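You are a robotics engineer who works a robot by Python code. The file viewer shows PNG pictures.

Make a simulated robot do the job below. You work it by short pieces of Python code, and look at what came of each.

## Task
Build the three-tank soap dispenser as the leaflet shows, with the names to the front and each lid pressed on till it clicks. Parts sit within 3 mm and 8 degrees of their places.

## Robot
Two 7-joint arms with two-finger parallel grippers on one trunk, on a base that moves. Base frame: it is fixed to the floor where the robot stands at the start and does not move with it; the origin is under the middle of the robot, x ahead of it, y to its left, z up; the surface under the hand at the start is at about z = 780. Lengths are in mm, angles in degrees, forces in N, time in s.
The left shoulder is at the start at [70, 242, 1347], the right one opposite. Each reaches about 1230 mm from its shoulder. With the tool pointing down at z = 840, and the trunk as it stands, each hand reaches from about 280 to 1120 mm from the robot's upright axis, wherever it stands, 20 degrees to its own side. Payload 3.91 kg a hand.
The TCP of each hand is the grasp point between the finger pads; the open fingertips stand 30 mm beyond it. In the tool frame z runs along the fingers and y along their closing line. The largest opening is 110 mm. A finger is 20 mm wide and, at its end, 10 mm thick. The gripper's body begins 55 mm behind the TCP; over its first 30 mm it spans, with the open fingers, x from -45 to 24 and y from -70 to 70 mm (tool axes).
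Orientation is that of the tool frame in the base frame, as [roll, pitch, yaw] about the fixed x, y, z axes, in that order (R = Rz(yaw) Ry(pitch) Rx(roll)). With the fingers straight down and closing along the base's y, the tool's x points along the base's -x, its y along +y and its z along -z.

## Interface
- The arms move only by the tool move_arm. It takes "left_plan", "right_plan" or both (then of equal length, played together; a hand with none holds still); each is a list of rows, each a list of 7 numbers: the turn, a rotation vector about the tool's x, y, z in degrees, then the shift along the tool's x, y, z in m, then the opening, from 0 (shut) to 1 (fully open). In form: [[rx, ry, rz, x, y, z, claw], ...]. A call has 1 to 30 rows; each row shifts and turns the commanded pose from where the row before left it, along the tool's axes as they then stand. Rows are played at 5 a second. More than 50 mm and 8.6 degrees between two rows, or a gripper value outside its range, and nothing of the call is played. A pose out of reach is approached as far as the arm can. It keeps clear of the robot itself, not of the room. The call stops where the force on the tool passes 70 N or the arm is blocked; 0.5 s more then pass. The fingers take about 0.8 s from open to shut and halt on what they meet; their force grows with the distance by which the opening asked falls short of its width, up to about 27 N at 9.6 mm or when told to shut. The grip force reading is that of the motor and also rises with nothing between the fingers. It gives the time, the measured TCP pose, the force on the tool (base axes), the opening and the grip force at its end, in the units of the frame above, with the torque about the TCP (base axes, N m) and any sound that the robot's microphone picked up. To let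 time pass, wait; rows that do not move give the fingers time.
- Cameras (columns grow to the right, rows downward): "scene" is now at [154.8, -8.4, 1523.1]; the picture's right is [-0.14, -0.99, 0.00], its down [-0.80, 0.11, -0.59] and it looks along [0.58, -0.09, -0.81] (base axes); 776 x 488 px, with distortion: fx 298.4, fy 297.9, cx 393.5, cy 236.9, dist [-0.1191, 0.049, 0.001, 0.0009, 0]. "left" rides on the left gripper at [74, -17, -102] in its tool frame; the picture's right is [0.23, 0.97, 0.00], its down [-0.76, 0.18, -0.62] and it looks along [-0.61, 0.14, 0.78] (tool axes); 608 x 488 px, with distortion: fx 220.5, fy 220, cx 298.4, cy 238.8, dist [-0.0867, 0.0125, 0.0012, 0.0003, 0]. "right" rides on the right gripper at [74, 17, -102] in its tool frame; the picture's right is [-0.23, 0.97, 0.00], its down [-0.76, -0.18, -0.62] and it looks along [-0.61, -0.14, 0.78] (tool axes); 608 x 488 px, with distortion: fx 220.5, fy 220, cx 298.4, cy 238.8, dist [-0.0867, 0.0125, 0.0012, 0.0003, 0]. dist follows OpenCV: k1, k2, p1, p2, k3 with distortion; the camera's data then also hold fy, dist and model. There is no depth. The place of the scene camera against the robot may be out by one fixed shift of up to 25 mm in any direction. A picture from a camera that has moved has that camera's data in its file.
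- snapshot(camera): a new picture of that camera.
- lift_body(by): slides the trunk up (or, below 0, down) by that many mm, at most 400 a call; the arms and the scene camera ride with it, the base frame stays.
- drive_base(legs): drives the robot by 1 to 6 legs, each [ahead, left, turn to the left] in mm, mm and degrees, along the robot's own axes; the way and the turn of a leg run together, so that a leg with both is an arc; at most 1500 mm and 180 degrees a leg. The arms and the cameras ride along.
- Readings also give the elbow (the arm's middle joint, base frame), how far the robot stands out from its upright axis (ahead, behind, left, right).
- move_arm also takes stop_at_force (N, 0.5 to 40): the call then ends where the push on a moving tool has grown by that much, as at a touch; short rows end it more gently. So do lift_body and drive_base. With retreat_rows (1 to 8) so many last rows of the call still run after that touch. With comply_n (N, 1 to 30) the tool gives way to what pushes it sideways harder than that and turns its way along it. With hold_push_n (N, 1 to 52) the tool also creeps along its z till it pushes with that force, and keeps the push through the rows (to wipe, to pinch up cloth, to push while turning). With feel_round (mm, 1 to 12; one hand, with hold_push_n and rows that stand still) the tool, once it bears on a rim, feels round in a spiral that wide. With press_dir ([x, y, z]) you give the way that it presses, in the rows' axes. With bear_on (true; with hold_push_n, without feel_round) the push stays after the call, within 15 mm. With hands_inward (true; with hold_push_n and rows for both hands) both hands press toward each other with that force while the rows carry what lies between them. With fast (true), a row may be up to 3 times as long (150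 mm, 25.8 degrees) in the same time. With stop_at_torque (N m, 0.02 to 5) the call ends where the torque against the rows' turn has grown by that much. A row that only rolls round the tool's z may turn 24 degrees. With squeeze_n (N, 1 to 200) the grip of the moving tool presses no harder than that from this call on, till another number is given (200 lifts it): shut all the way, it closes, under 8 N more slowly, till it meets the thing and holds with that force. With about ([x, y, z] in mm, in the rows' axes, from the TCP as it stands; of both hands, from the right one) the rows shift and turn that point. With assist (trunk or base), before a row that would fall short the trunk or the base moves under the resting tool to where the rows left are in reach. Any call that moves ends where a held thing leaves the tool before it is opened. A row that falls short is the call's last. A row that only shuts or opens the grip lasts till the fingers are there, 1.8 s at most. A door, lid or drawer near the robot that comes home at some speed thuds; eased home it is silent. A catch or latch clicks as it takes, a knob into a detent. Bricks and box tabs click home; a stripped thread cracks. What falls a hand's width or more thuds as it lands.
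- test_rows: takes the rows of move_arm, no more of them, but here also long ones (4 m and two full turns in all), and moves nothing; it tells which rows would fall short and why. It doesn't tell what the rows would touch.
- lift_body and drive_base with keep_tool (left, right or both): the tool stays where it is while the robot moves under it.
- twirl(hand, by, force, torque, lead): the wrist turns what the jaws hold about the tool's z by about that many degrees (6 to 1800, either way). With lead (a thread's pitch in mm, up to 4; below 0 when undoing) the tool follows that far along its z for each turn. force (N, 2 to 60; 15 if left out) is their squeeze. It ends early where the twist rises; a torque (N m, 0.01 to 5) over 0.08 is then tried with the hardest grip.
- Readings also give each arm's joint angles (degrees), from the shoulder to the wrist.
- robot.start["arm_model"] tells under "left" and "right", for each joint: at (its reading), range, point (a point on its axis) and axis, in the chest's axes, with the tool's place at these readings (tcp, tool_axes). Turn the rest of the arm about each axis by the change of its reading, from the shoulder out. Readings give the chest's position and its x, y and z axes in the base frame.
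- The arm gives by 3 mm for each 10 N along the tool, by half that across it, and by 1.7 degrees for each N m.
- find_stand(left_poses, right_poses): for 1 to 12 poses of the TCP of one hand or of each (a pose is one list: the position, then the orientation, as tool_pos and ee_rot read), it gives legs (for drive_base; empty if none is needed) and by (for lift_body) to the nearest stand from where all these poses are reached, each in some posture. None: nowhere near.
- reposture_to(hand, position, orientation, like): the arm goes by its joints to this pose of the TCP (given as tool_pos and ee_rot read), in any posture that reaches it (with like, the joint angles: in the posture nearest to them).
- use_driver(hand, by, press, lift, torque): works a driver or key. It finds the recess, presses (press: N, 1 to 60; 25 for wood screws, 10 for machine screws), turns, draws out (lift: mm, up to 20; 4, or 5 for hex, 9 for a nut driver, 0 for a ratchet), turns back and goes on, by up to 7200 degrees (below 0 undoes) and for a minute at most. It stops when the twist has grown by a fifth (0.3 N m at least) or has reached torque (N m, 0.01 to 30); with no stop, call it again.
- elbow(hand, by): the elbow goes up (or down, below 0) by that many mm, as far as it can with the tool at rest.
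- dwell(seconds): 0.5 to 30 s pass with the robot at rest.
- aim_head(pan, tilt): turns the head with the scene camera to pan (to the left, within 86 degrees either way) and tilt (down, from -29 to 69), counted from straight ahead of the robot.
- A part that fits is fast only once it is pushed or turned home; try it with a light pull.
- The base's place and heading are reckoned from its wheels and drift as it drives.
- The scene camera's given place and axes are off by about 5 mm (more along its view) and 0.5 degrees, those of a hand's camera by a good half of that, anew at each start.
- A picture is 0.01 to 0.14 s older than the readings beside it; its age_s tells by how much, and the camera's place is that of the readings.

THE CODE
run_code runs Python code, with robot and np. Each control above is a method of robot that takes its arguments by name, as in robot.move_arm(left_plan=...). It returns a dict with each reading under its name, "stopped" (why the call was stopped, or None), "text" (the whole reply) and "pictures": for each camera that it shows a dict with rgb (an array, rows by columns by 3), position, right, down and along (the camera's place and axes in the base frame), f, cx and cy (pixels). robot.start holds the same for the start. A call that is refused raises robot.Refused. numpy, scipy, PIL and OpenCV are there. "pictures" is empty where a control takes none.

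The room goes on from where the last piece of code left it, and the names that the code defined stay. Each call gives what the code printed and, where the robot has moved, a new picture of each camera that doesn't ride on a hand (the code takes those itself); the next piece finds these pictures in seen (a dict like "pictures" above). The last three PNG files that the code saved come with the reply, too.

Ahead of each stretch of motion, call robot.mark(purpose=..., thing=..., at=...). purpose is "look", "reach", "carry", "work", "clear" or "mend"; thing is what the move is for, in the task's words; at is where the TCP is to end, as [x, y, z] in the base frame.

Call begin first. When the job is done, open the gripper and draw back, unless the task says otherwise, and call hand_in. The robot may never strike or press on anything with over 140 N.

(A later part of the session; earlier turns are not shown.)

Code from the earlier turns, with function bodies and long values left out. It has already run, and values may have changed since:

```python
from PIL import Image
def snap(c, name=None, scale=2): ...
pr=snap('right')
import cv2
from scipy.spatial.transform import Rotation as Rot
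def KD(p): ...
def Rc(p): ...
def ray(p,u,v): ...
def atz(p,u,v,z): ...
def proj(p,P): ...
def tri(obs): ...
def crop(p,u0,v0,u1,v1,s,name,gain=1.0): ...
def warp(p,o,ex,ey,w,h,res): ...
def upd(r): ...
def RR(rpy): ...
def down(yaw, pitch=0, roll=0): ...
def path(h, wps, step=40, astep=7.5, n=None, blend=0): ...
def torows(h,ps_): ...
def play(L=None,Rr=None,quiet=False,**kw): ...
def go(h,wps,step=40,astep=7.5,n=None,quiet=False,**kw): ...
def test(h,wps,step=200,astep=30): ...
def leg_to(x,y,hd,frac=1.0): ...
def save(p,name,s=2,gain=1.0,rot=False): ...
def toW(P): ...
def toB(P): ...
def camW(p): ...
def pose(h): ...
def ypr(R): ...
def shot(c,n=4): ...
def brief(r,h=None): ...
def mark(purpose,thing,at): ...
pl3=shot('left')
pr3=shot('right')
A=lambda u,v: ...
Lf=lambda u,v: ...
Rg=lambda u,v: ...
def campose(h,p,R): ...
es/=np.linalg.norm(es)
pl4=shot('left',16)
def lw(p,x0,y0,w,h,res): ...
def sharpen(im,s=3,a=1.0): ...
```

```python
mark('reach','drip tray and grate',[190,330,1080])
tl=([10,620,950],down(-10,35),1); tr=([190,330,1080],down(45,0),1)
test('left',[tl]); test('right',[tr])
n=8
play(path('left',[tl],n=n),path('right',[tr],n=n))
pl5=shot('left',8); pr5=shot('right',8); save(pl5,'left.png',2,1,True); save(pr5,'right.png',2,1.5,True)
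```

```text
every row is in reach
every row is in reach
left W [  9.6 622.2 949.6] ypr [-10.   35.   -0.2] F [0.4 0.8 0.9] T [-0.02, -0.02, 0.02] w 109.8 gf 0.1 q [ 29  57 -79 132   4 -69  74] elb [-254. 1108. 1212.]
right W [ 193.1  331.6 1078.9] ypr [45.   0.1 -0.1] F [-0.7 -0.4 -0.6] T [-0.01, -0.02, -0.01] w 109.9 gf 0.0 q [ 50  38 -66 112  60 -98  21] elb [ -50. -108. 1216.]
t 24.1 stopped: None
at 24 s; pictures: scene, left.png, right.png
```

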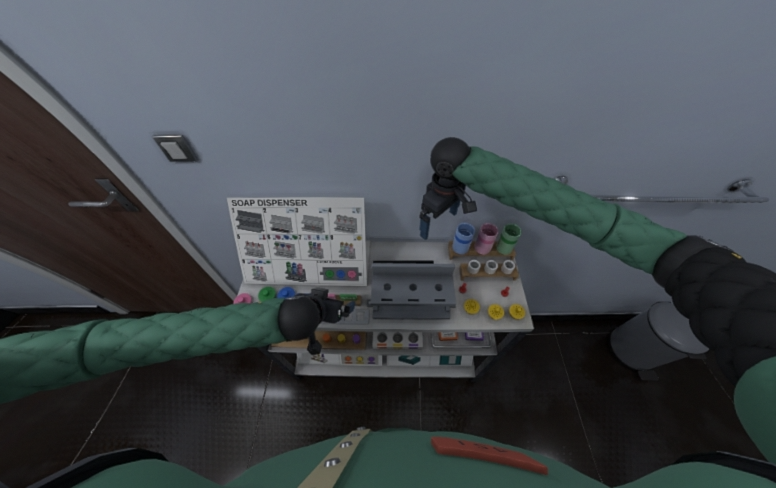

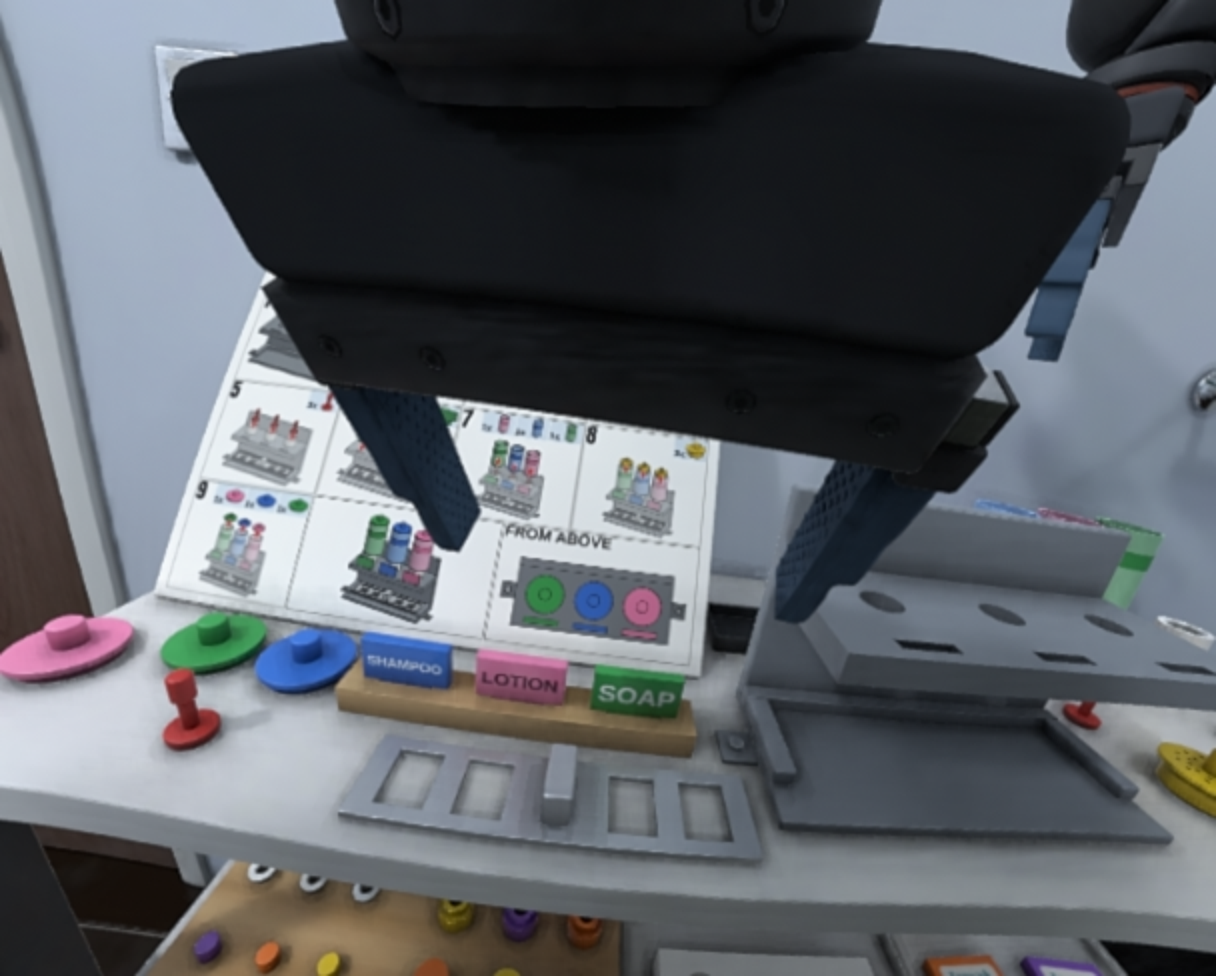

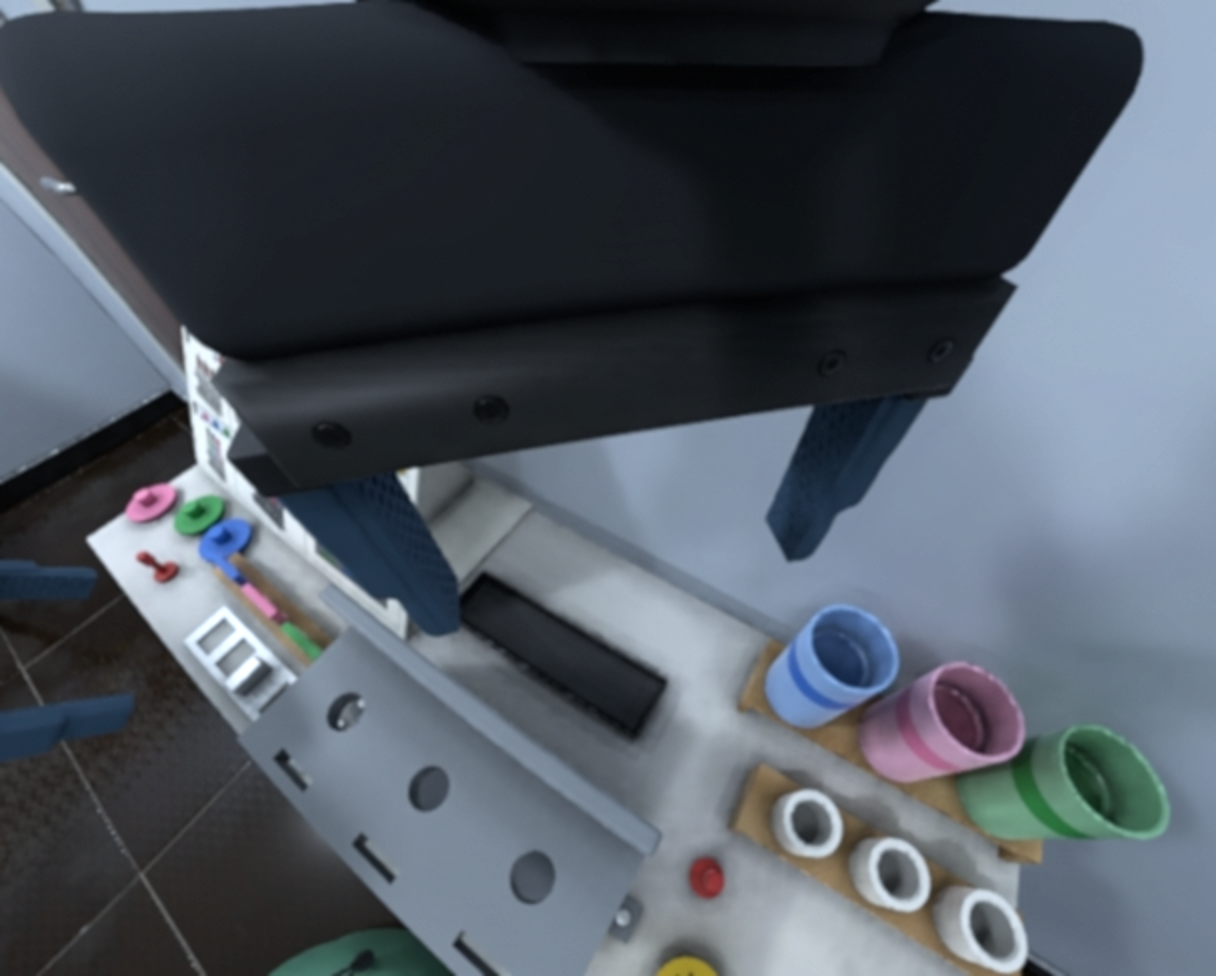

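```python
from PIL import ImageDraw
ps5=shot('scene',8)
V={}
def distort(p,Q):
    x=Q[...,0]/Q[...,2];y=Q[...,1]/Q[...,2];r2=x*x+y*y
    k1,k2,p1,p2,k3=p['dist']; f=1+k1*r2+k2*r2*r2+k3*r2**3
    return (x*f+2*p1*x*y+p2*(r2+2*x*x))*p['f']+p['cx'],(y*f+p1*(r2+2*y*y)+2*p2*x*y)*p['fy']+p['cy']
CAL={'left':np.zeros(6),'right':np.zeros(6),'scene':np.zeros(6)}
def cal(p,c=None):
    c=CAL[p['name']] if c is None else c
    R0=Rc(p); R=R0@Rot.from_rotvec(c[3:6],degrees=True).as_matrix()
    q=dict(p); q['position']=np.array(p['position'])+R0@c[:3]; q['right'],q['down'],q['along']=R.T
    return q
def pr_(p,P):
    Q=(np.array(P,float)-p['position'])@Rc(p); u,v=distort(p,Q); return np.stack([u,v],-1)
def view(name,p,target,wmm,W=1400,H=900,up=(0,0,1),gain=1.0,gamma=1.0,lines=None,pts=None,sharp=0.5,fn=None):
    q=cal(p); o=q['position']; z=np.array(target,float)-o; d=np.linalg.norm(z); z/=d
    x=np.cross(z,up); x/=np.linalg.norm(x); y=np.cross(z,x); f=W*d/wmm
    Rv=np.array([x,y,z]).T; M=Rc(q).T@Rv
    U,Vv=np.meshgrid(np.arange(W),np.arange(H))
    D=np.stack([(U-W/2)/f,(Vv-H/2)/f,np.ones_like(U,float)],-1)@M.T
    u,v=distort(q,D); u[D[...,2]<0.05]=-10
    im=cv2.remap(p['rgb'].astype(np.float32),u.astype(np.float32),v.astype(np.float32),cv2.INTER_CUBIC)
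    if sharp: im=im+sharp*(im-cv2.GaussianBlur(im,(0,0),max(1,f/p['f'])))
    im=(255*np.clip(im*gain/255,0,1)**gamma).astype(np.uint8)
    I=Image.fromarray(im); dr=ImageDraw.Draw(I)
    def P2(P):
        Q=(np.array(P,float)-o)@Rv; return np.stack([Q[...,0]/Q[...,2]*f+W/2,Q[...,1]/Q[...,2]*f+H/2],-1)
    for l in lines or []: dr.line([tuple(a) for a in P2(l)],fill=(255,60,0),width=1)
    for a in ([] if pts is None else pts):
        a=P2(a); dr.line([a[0]-6,a[1],a[0]+6,a[1]],fill=(0,255,0)); dr.line([a[0],a[1]-6,a[0],a[1]+6],fill=(0,255,0))
    V[name]=(p,M,f,W,H)
    if fn!='': I.save(fn or name+'.png')
    return I
def px(name,u,v):
    p,M,f,W,H=V[name]; a,b=distort(p,M@np.array([(u-W/2)/f,(v-H/2)/f,1.])); return (p,float(a),float(b))
def onz(ob,z): return atz(cal(ob[0]),ob[1],ob[2],z)
def onplane(ob,ax,val):
    q=cal(ob[0]); d=ray(q,ob[1],ob[2]); return q['position']+d*(val-q['position'][ax])/d[ax]
def T3(*obs): return tri([(cal(p),u,v) for p,u,v in obs])
view('l5f',pl5,[75,420,840],300,1500,1000,gamma=.8)
view('r5f',pr5,[120,380,860],330,1500,1100,up=(1,0,0),gain=1.4,gamma=.8)
view('l5g',pl5,[70,640,790],300,1500,900,gamma=1)
```

```text
at 24 s; pictures: l5f.png, r5f.png, l5g.png
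```

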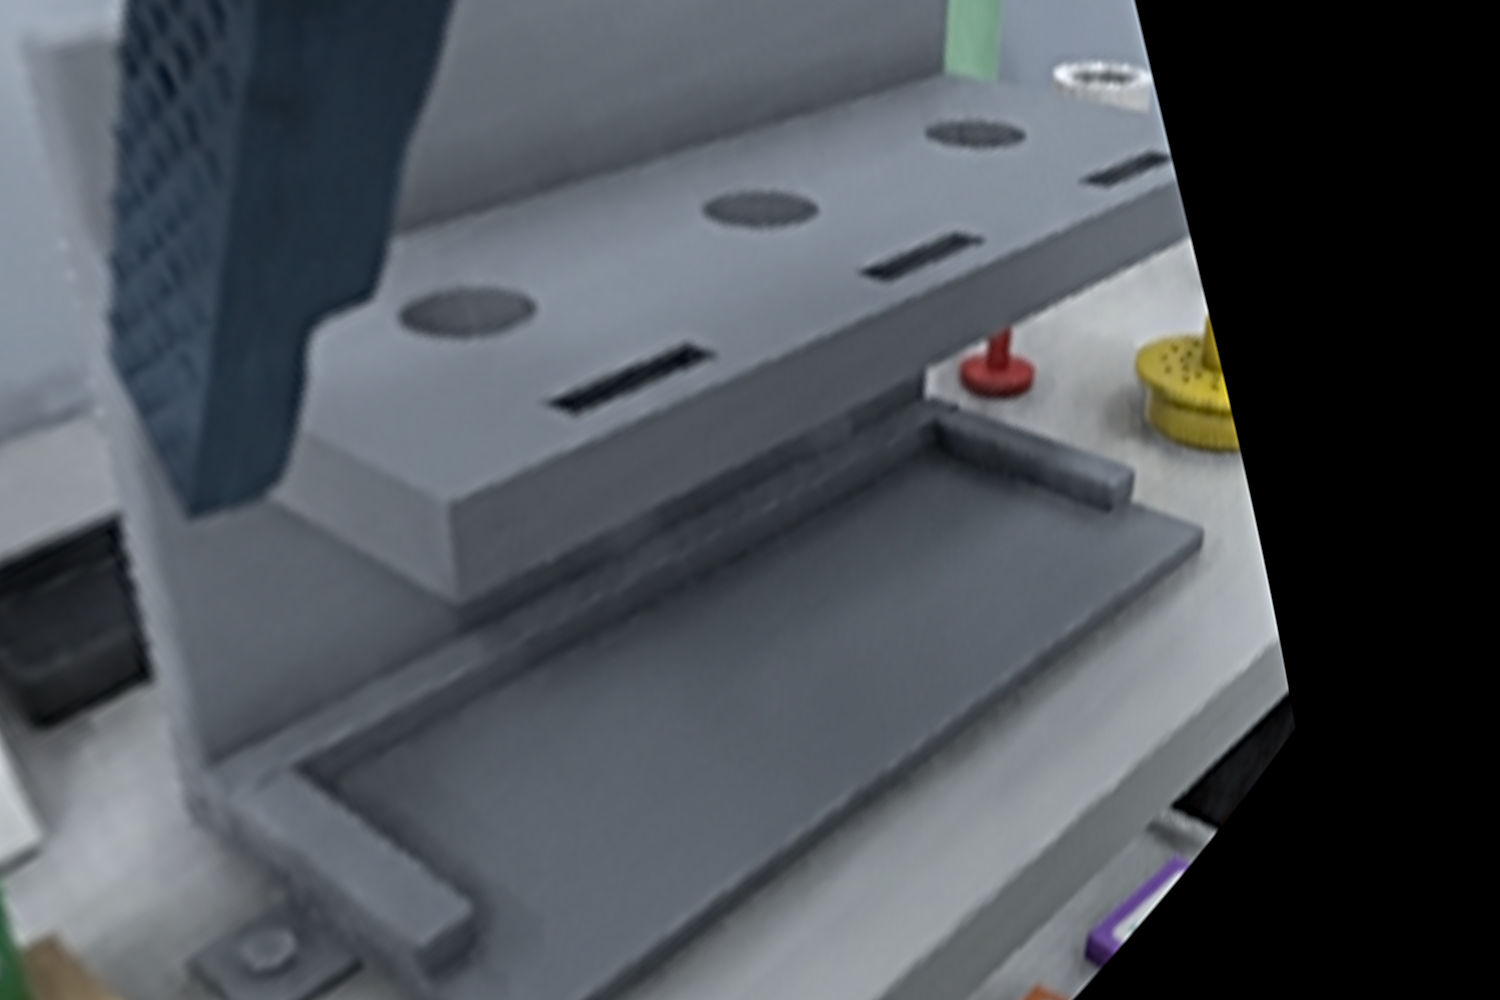

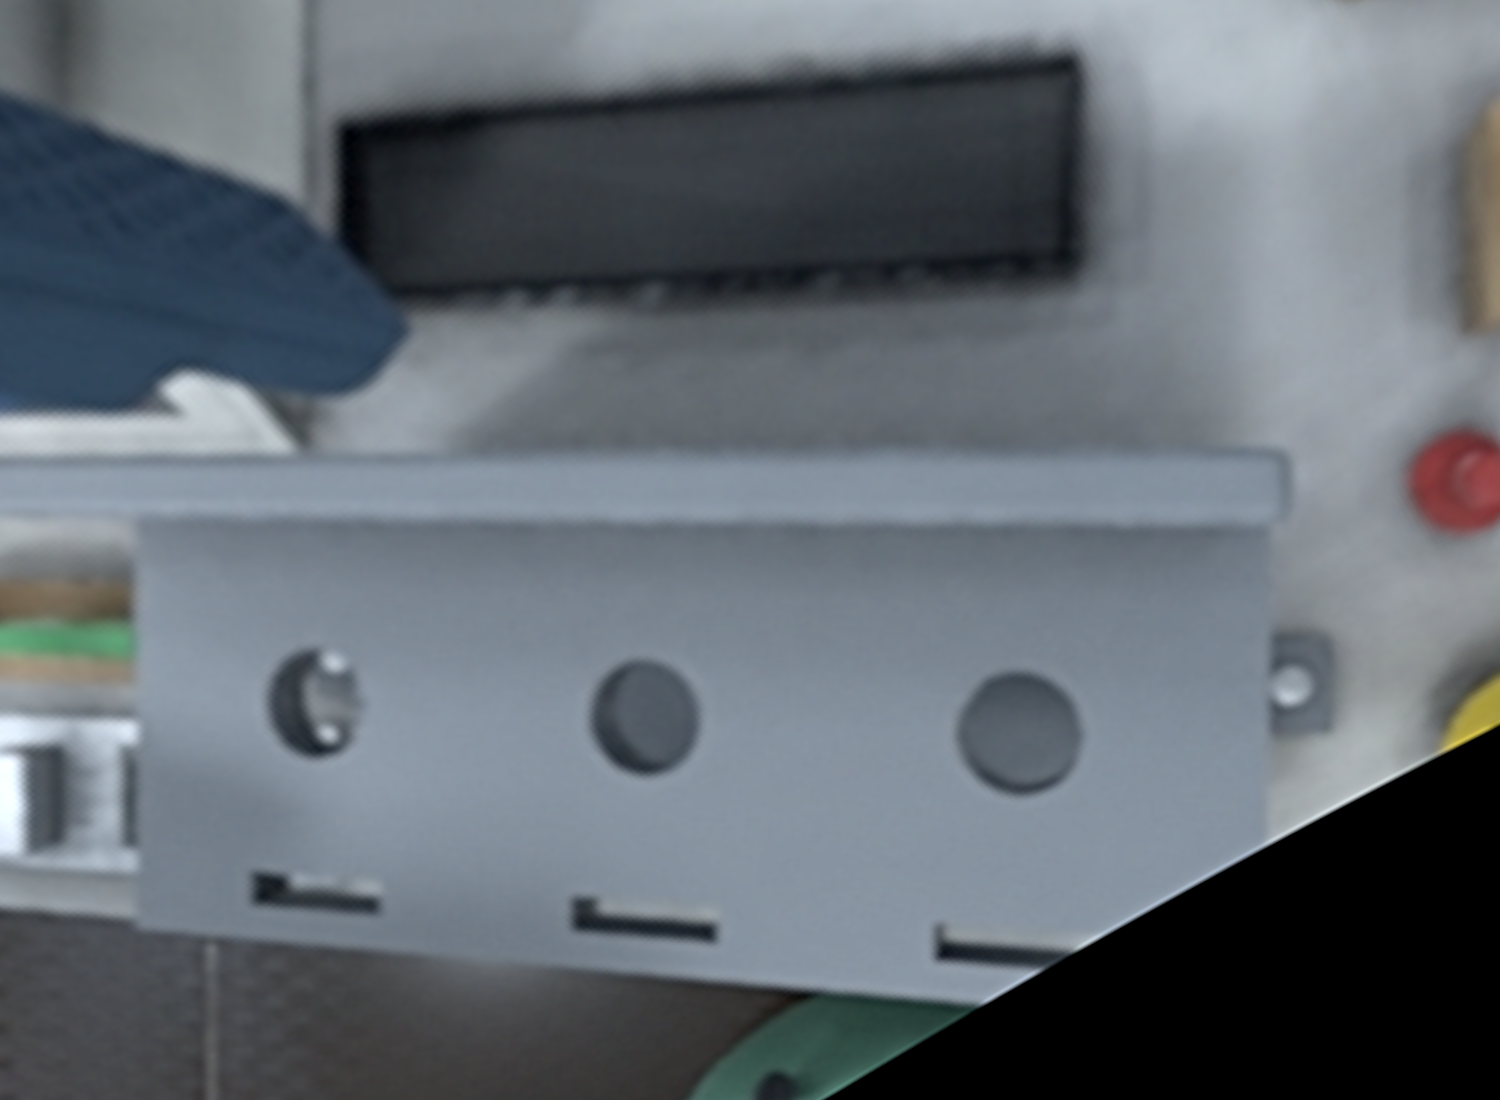

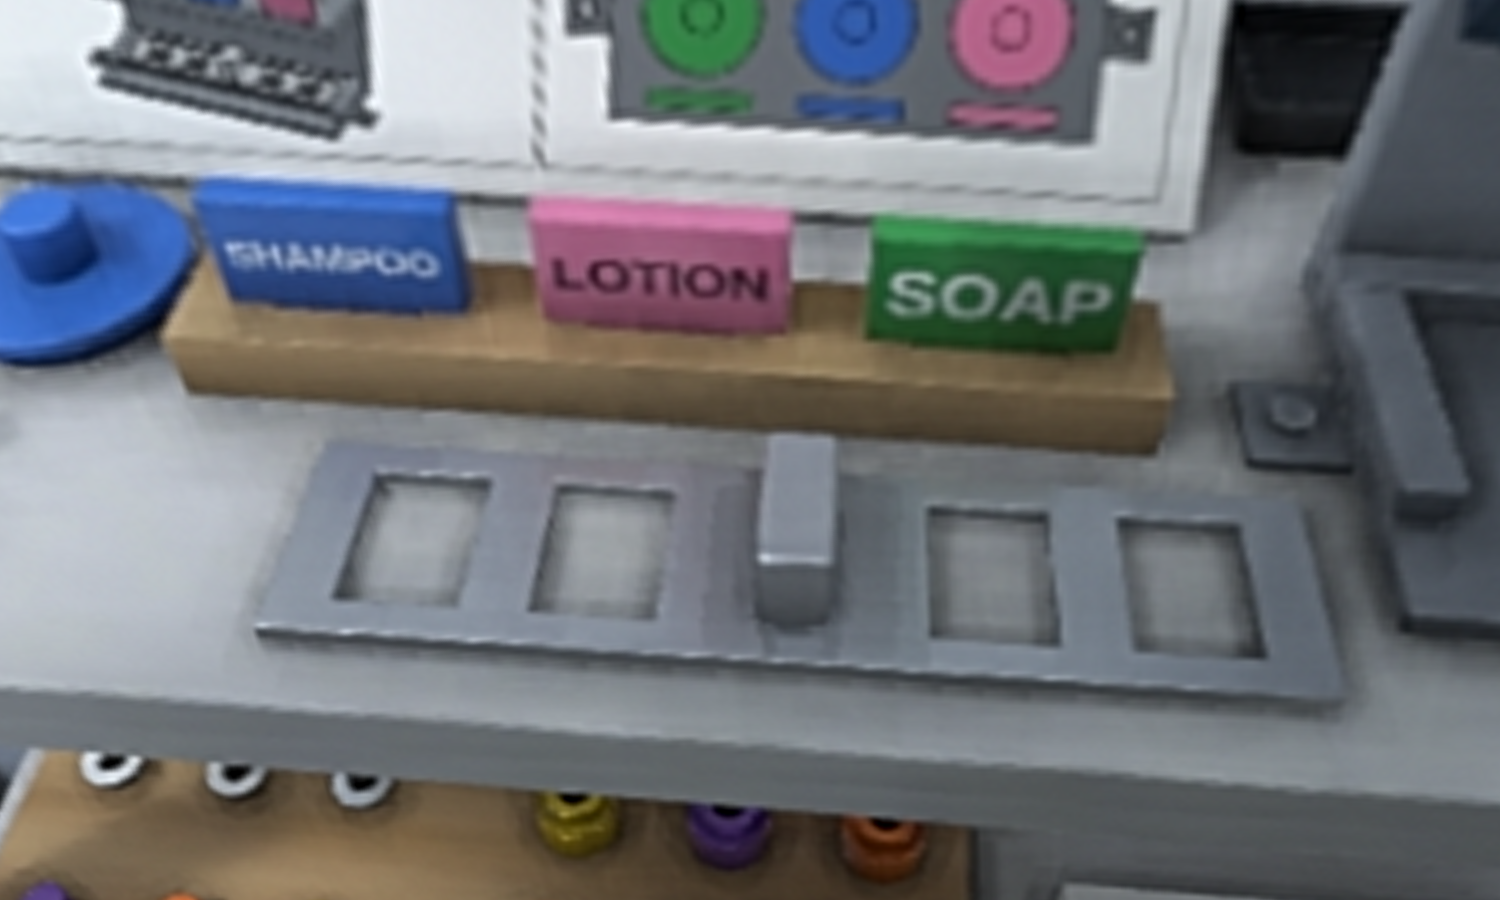

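```python
view('l3f',pl3,[90,520,830],480,1600,800,up=(1,0,0),gamma=.9)
view('r3f',pr3,[90,360,850],420,1600,800,up=(1,0,0),gain=1.4,gamma=.8)
view('s5f',ps5,[110,380,850],420,1400,800,up=(1,0,0),gain=1.4,gamma=.8)
```

```text
at 24 s; pictures: l3f.png, r3f.png, s5f.png
```

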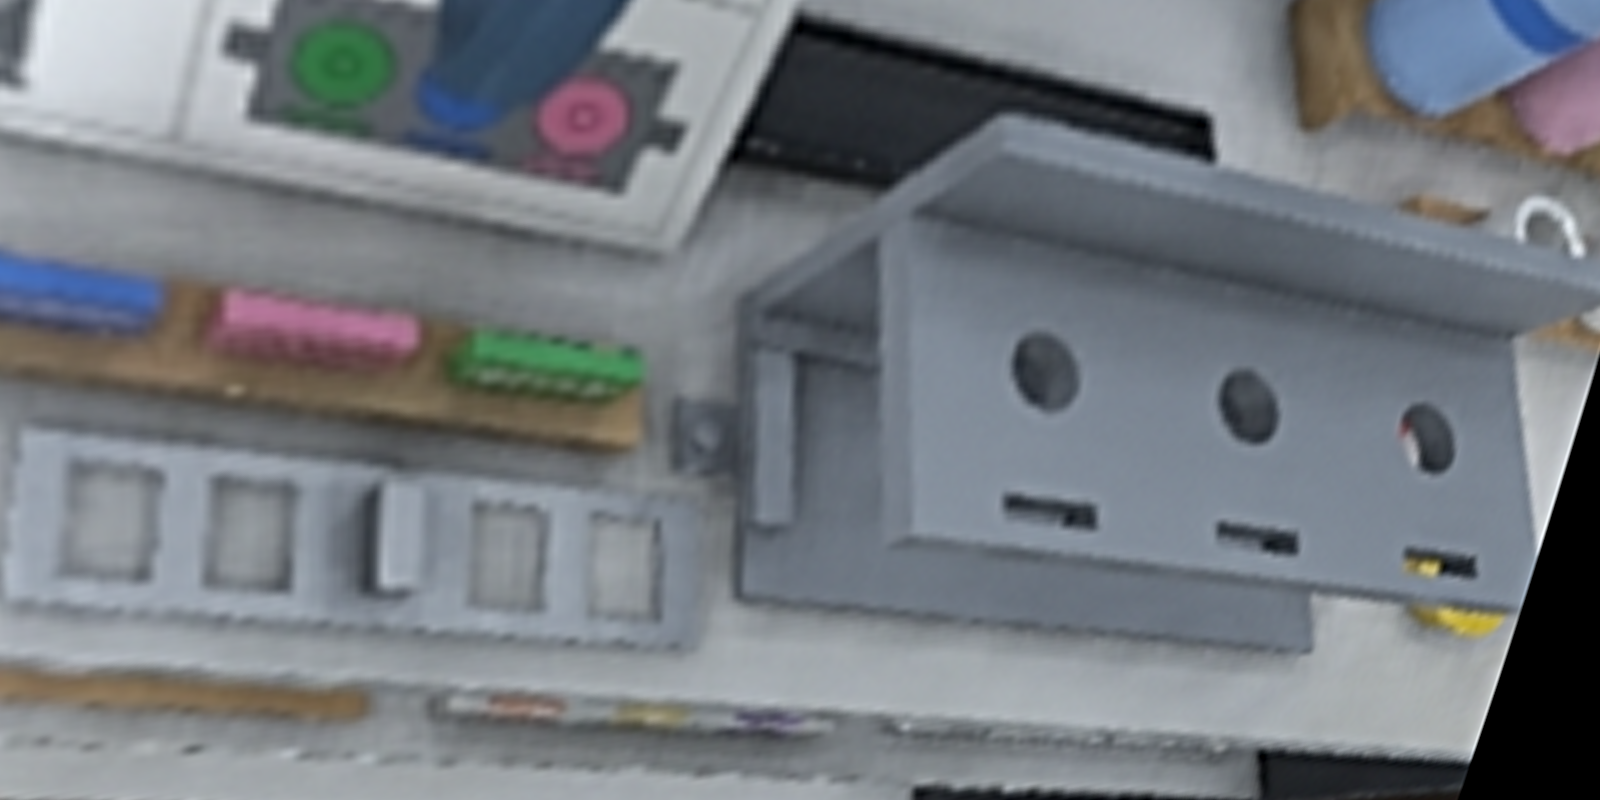

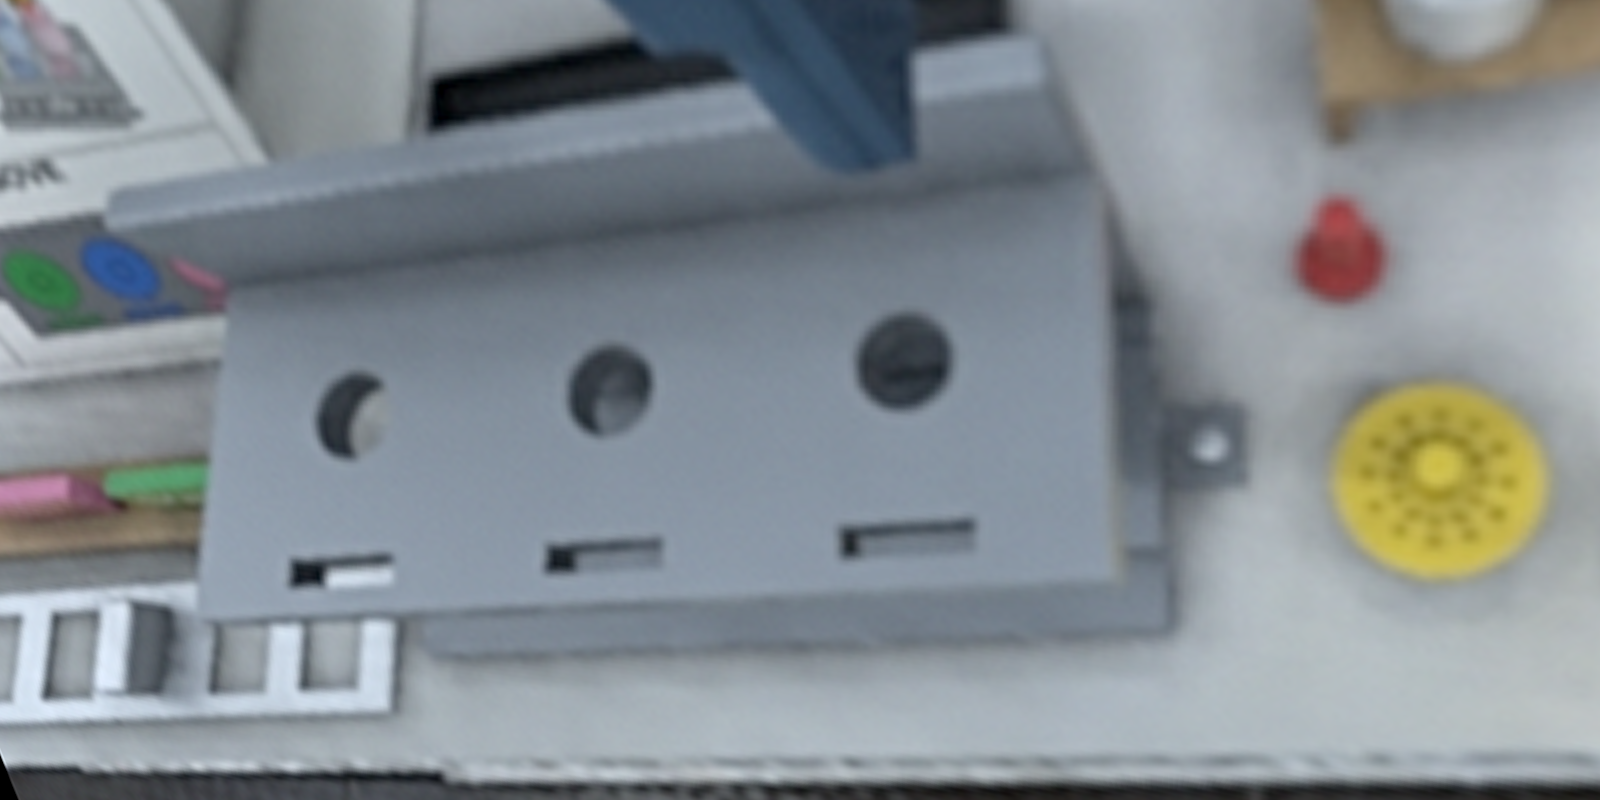

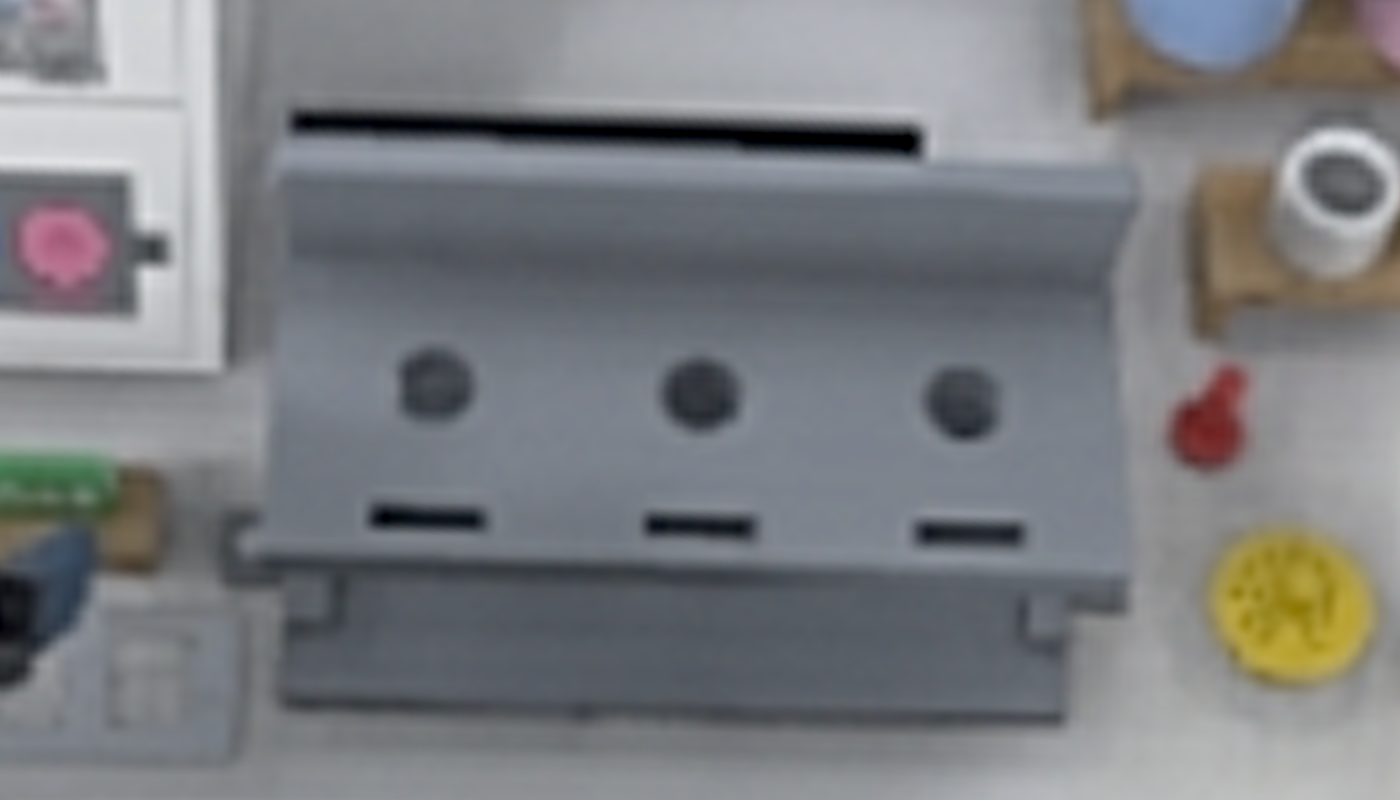

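```python
from scipy.optimize import least_squares
OB={}
def add(name,*l):
    OB.setdefault(name,[]).extend([px(*a) for a in l])
add('hL',('l5f',468,312),('r5f',316,702),('l3f',1045,372),('r3f',355,416),('s5f',435,385))
add('hM',('l5f',760,209),('r5f',646,716),('l3f',1248,406),('r3f',610,390),('s5f',701,395))
add('hR',('l5f',975,134),('r5f',1019,733),('l3f',1428,439),('r3f',904,361),('s5f',963,403))
add('sL',('l5f',633,379),('r5f',317,893),('l3f',1051,511),('r3f',342,572),('s5f',428,518))
add('sM',('l5f',923,256),('r5f',645,920),('l3f',1257,538),('r3f',604,556),('s5f',700,527))
add('sR',('l5f',1128,169),('l3f',1440,563),('r3f',907,538),('s5f',970,534))
add('deckFL',('l5f',452,503),('r5f',136,927),('l3f',912,538),('r3f',197,619))
add('deckBR',('l5f',944,75),('l3f',1514,337),('r3f',1088,172))
add('wallTRB',('r5f',1290,451),('r3f',1038,33),('s5f',1138,170))
add('plateFR',('l5f',1203,530),('l3f',1311,650),('r3f',1172,630),('s5f',1066,714))
add('plateFL',('l5g',1405,617),('l3f',740,595),('r3f',428,655),('s5f',282,700))
add('screwR',('r5f',1292,685),('r3f',1210,445))
add('screwL',('l5f',268,945),('l3f',706,433))
add('grFR',('l5g',1340,692),('l3f',695,645),('r3f',392,708),('s5f',238,757))
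add('grFL',('l5g',258,628),('l3f',2,598))
add('hdlFL',('l5g',760,558),('l3f',380,587),('r3f',97,694))
add('hdlFR',('l5g',833,559),('l3f',420,590),('r3f',128,691))
add('hdlBL',('l5g',768,433),('l3f',383,482),('r3f',103,604))
add('hdlBR',('l5g',835,435),('l3f',424,485),('r3f',134,602))
add('trayBR',('r5f',1079,57),('l3f',1211,116),('s5f',923,130))
add('trayBL',('r5f',338,125),('r3f',435,78),('s5f',292,113))
add('railLFi',('l5f',472,908),('l5g',1467,492),('l3f',792,523))
add('railRFo',('l5f',1134,470),('r3f',1162,545))
PTS={}
def bundle(verbose=True):
    names=[n for n in OB if len(OB[n])>=2]
    shots={}
    for n in names:
        for p,u,v in OB[n]: shots.setdefault(id(p),p)
    sid={k:i for i,k in enumerate(shots)}; cams=['left','right','scene']
    X0=np.array([T3(*OB[n])[0] for n in names])
    x0=np.concatenate([np.concatenate([CAL[c] for c in cams]),np.zeros(6*len(sid)),X0.ravel()])
    def res(x,detail=False):
        C={c:x[6*i:6*i+6] for i,c in enumerate(cams)}; D=x[18:18+6*len(sid)].reshape(-1,6); X=x[18+6*len(sid):].reshape(-1,3)
        Q={k:cal(p,C[p['name']]+D[sid[k]]) for k,p in shots.items()}
        for q in Q.values(): q['R']=np.array([q['right'],q['down'],q['along']]).T
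        r=[];det={}
        for n,P in zip(names,X):
            for p,u,v in OB[n]:
                q=Q[id(p)]; a,b=distort(q,(P-q['position'])@q['R']); r+=[(a-u)/.35,(b-v)/.35]; det.setdefault(n,[]).append(round(float(np.hypot(a-u,b-v)),1))
        if detail: return det,C,D,X
        for c in cams: r+=list(C[c]/(np.array([2.5,2.5,3,.3,.3,.3]) if c!='scene' else np.array([15,15,15,.5,.5,.5])))
        r+=list((D/np.array([.4,.4,.4,.07,.07,.07])).ravel())
        return np.array(r)
    s=least_squares(res,x0,loss='soft_l1',f_scale=2)
    det,C,D,X=res(s.x,True)
    for c in cams: CAL[c]=C[c].copy(); print(c,np.round(C[c],2).tolist())
    for n,P in zip(names,X):
        PTS[n]=P
        if verbose: print(n,P,det[n])
    return s
s=bundle()
```

```text
left [-0.53, 0.85, -6.73, -0.1, 0.13, -0.23]
right [0.95, 3.14, 0.61, -0.13, 0.26, -0.06]
scene [-10.13, 0.26, 8.99, -0.02, -0.14, 0.21]
hL [ 88.9 470.9 893.8] [0.2, 0.2, 0.0, 0.2, 0.3]
hM [ 88.9 396.  894. ] [0.2, 0.1, 0.2, 0.2, 0.0]
hR [ 88.6 321.2 894.2] [0.1, 0.2, 0.2, 0.1, 0.2]
sL [ 47.9 471.  893.8] [0.1, 0.2, 0.3, 0.2, 0.2]
sM [ 47.8 396.1 894. ] [0.1, 0.3, 0.4, 0.1, 0.1]
sR [ 48.  321.2 893.9] [0.2, 0.1, 0.2, 0.1]
deckFL [ 36.8 515.6 893.8] [0.4, 0.7, 0.4, 0.6]
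deckBR [129.  277.3 894.1] [0.4, 0.8, 0.3]
wallTRB [139.5 277.4 941. ] [0.4, 0.7, 0.3]
plateFR [ 37.3 277.7 789.5] [0.1, 0.2, 0.1, 0.2]
plateFL [ 37.7 515.7 788. ] [0.1, 0.3, 0.1, 0.1]
screwR [ 88.2 264.6 788. ] [0.0, 0.0]
screwL [ 89.  527.4 788.6] [0.2, 0.4]
grFR [ 21.4 529.9 785.9] [0.4, 0.3, 0.2, 0.8]
grFL [ 19.  727.8 784.2] [0.1, 0.1]
hdlFL [ 26.6 634.7 806.4] [0.2, 0.2, 0.2]
hdlFR [ 27.6 622.1 806. ] [0.3, 0.5, 0.4]
hdlBL [ 56.4 635.8 806.6] [0.2, 0.1, 0.5]
hdlBR [ 57.2 623.2 806.1] [0.1, 0.3, 0.1]
trayBR [243.1 316.7 797.9] [0.1, 0.2, 0.4]
trayBL [240.6 523.1 796.9] [0.5, 0.3, 0.5]
railLFi [ 60. 503. 799.] [0.1, 0.2, 0.2]
railRFo [ 59.1 277.8 799.7] [0.0, 0.1]
at 24 s; pictures: none, as the robot has not moved
```

```python
print('tray FR',onz(px('r5f',1080,272),797.5),'front mid',onz(px('r5f',420,303),797.5))
print('tray front bottom in l5g',onplane(px('l5g',1240,152),0,190), onplane(px('l5g',1240,97),0,190))
print('deck under',onplane(px('l5f',460,604),0,36.8))
print('stop inner L',onz(px('l5f',298,768),799.5),'inner R',onz(px('l5f',935,420),799.5),'rail R front inner',onz(px('l5f',1114,484),799.5),'bottom',onplane(px('l5f',1113,510),0,59.5))
print('rail L front inner bottom',onplane(px('l5g',1460,515),0,60))
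print('plate bottom',onplane(px('l5g',1407,632),0,37.5))
print('grate',[onz(px('l5g',*a),785.5) for a in[(258,628),(1340,692),(1302,500),(328,443)]])
print('hdl base',onplane(px('l5g',795,622),0,27))
for nm,a,b in[('hR',(957,735),(1082,733)),('hM',(591,716),(701,716))]: print(nm,np.linalg.norm(onz(px('r5f',*a),894)-onz(px('r5f',*b),894)))
print('slot',[onz(px('r5f',*a),894) for a in[(573,897),(718,907),(718,943),(573,932)]])
print('table edge',onz(px('l5g',750,742),782),onz(px('l5g',50,692),782))
view('r0t',camW(pr)|{'name':'right'},[215,420,790],300,1400,800,up=(1,0,0),gain=2.5,gamma=.7)
view('r5t',pr5,[215,420,790],260,1400,600,up=(1,0,0),gain=2.5,gamma=.7)
view('l5t',pl5,[190,515,790],60,800,600,gain=2,gamma=.7)
```

```text
tray FR [189.9 316.5 797.5] front mid [188.2 497.2 797.5]
tray front bottom in l5g [190.  521.2 782.3] [190.  525.6 798.8]
deck under [ 36.8 515.8 878. ]
stop inner L [115.9 501.4 799.5] inner R [117.3 288.6 799.5] rail R front inner [ 59.1 288.4 799.5] bottom [ 59.5 286.4 790.7]
rail L front inner bottom [ 60.  502.  792.4]
plate bottom [ 37.5 514.2 784. ]
grate [array([ 18.5, 727.3, 785.5]), array([ 22.1, 530.1, 785.5]), array([ 67.1, 528.5, 785.5]), array([ 64.9, 728. , 785.5])]
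hdl base [ 27.  628.2 787.8]
hR 23.421291633767762
hM 23.5457407369057
slot [array([ 50.8, 412.1, 894. ]), array([ 51., 381., 894.]), array([ 43.7, 380.9, 894. ]), array([ 43.5, 412.1, 894. ])]
table edge [  4.8 634.6 782. ] [  3.8 761.9 782. ]
at 24 s; pictures: r0t.png, r5t.png, l5t.png
```

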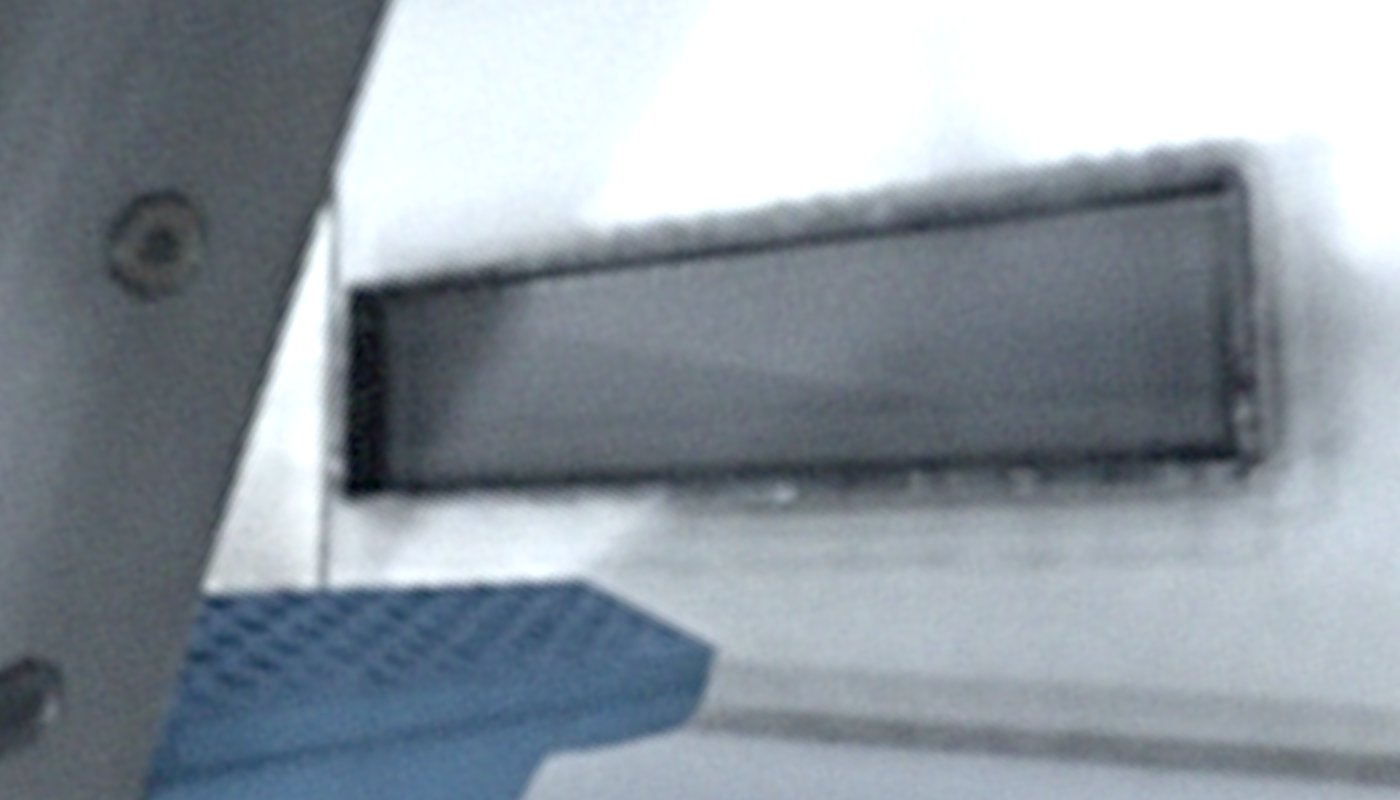

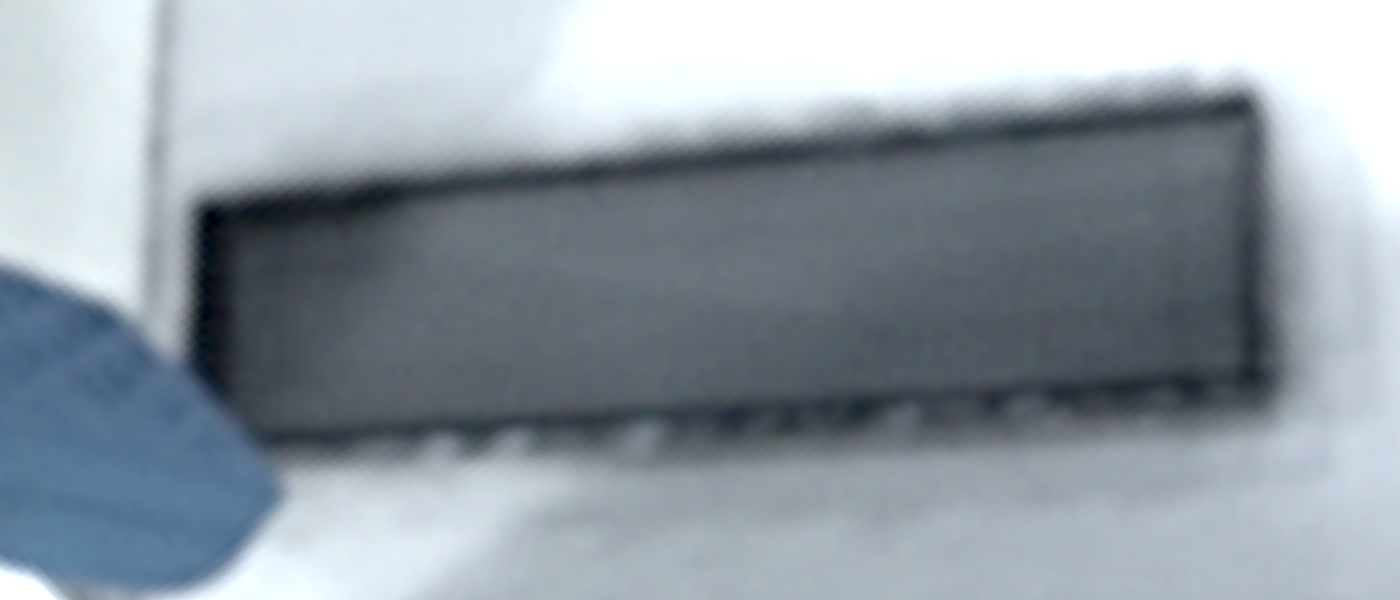

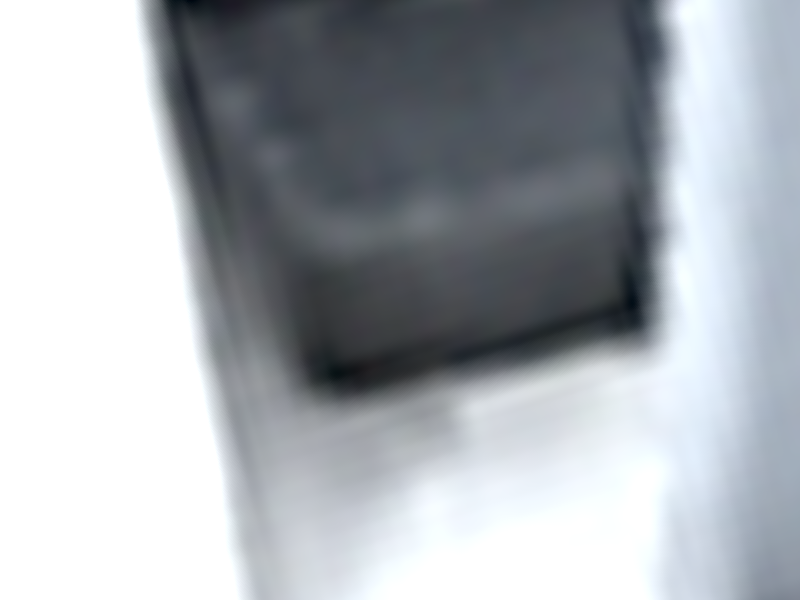

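```python
def toolray(p,u,v):
    q=cal(p); tp,tR=p['tool']; return tR.inv().apply(q['position']-tp), tR.inv().apply(ray(q,u,v))
def ontool(p,u,v,ax,val):
    o,d=toolray(p,u,v); return o+d*(val-o[ax])/d[ax]
for nm,(u,v) in dict(rail1=(235,617),rail2=(952,690),body1=(87,860),body2=(1043,880),body3=(232,628),body4=(945,700),neck1=(345,935),neck2=(870,935)).items():
    print(nm,ontool(pl3,u/2,v/2,0,24),ontool(pl3,u/2,v/2,0,30))
view('s5g',ps5,pose('right')[0]+[0,0,80],340,1000,1000,gain=2,gamma=.8)
view('s5h',ps5,pose('left')[0]+[-50,0,60],340,1000,1000,up=(1,0,0),gain=2,gamma=.8)
view('l5r',pl5,pose('right')[0]+[0,0,70],300,900,1000,gain=1.5,gamma=.7)
```

```text
rail1 [ 24.  -50.4 -78.3] [ 30.  -46.8 -81.5]
rail2 [ 24.   51.4 -76.3] [ 30.   43.2 -79.8]
body1 [  24.   -49.2 -101.4] [  30.   -45.6 -102. ]
body2 [  24.    48.3 -100.3] [  30.    40.5 -100.9]
body3 [ 24.  -50.  -79.7] [ 30.  -46.4 -82.8]
body4 [ 24.   48.6 -78.1] [ 30.   40.8 -81.3]
neck1 [  24.   -27.3 -104.4] [  30.   -26.4 -104.6]
neck2 [  24.    21.4 -104. ] [  30.    16.8 -104.2]
at 24 s; pictures: s5g.png, s5h.png, l5r.png
```

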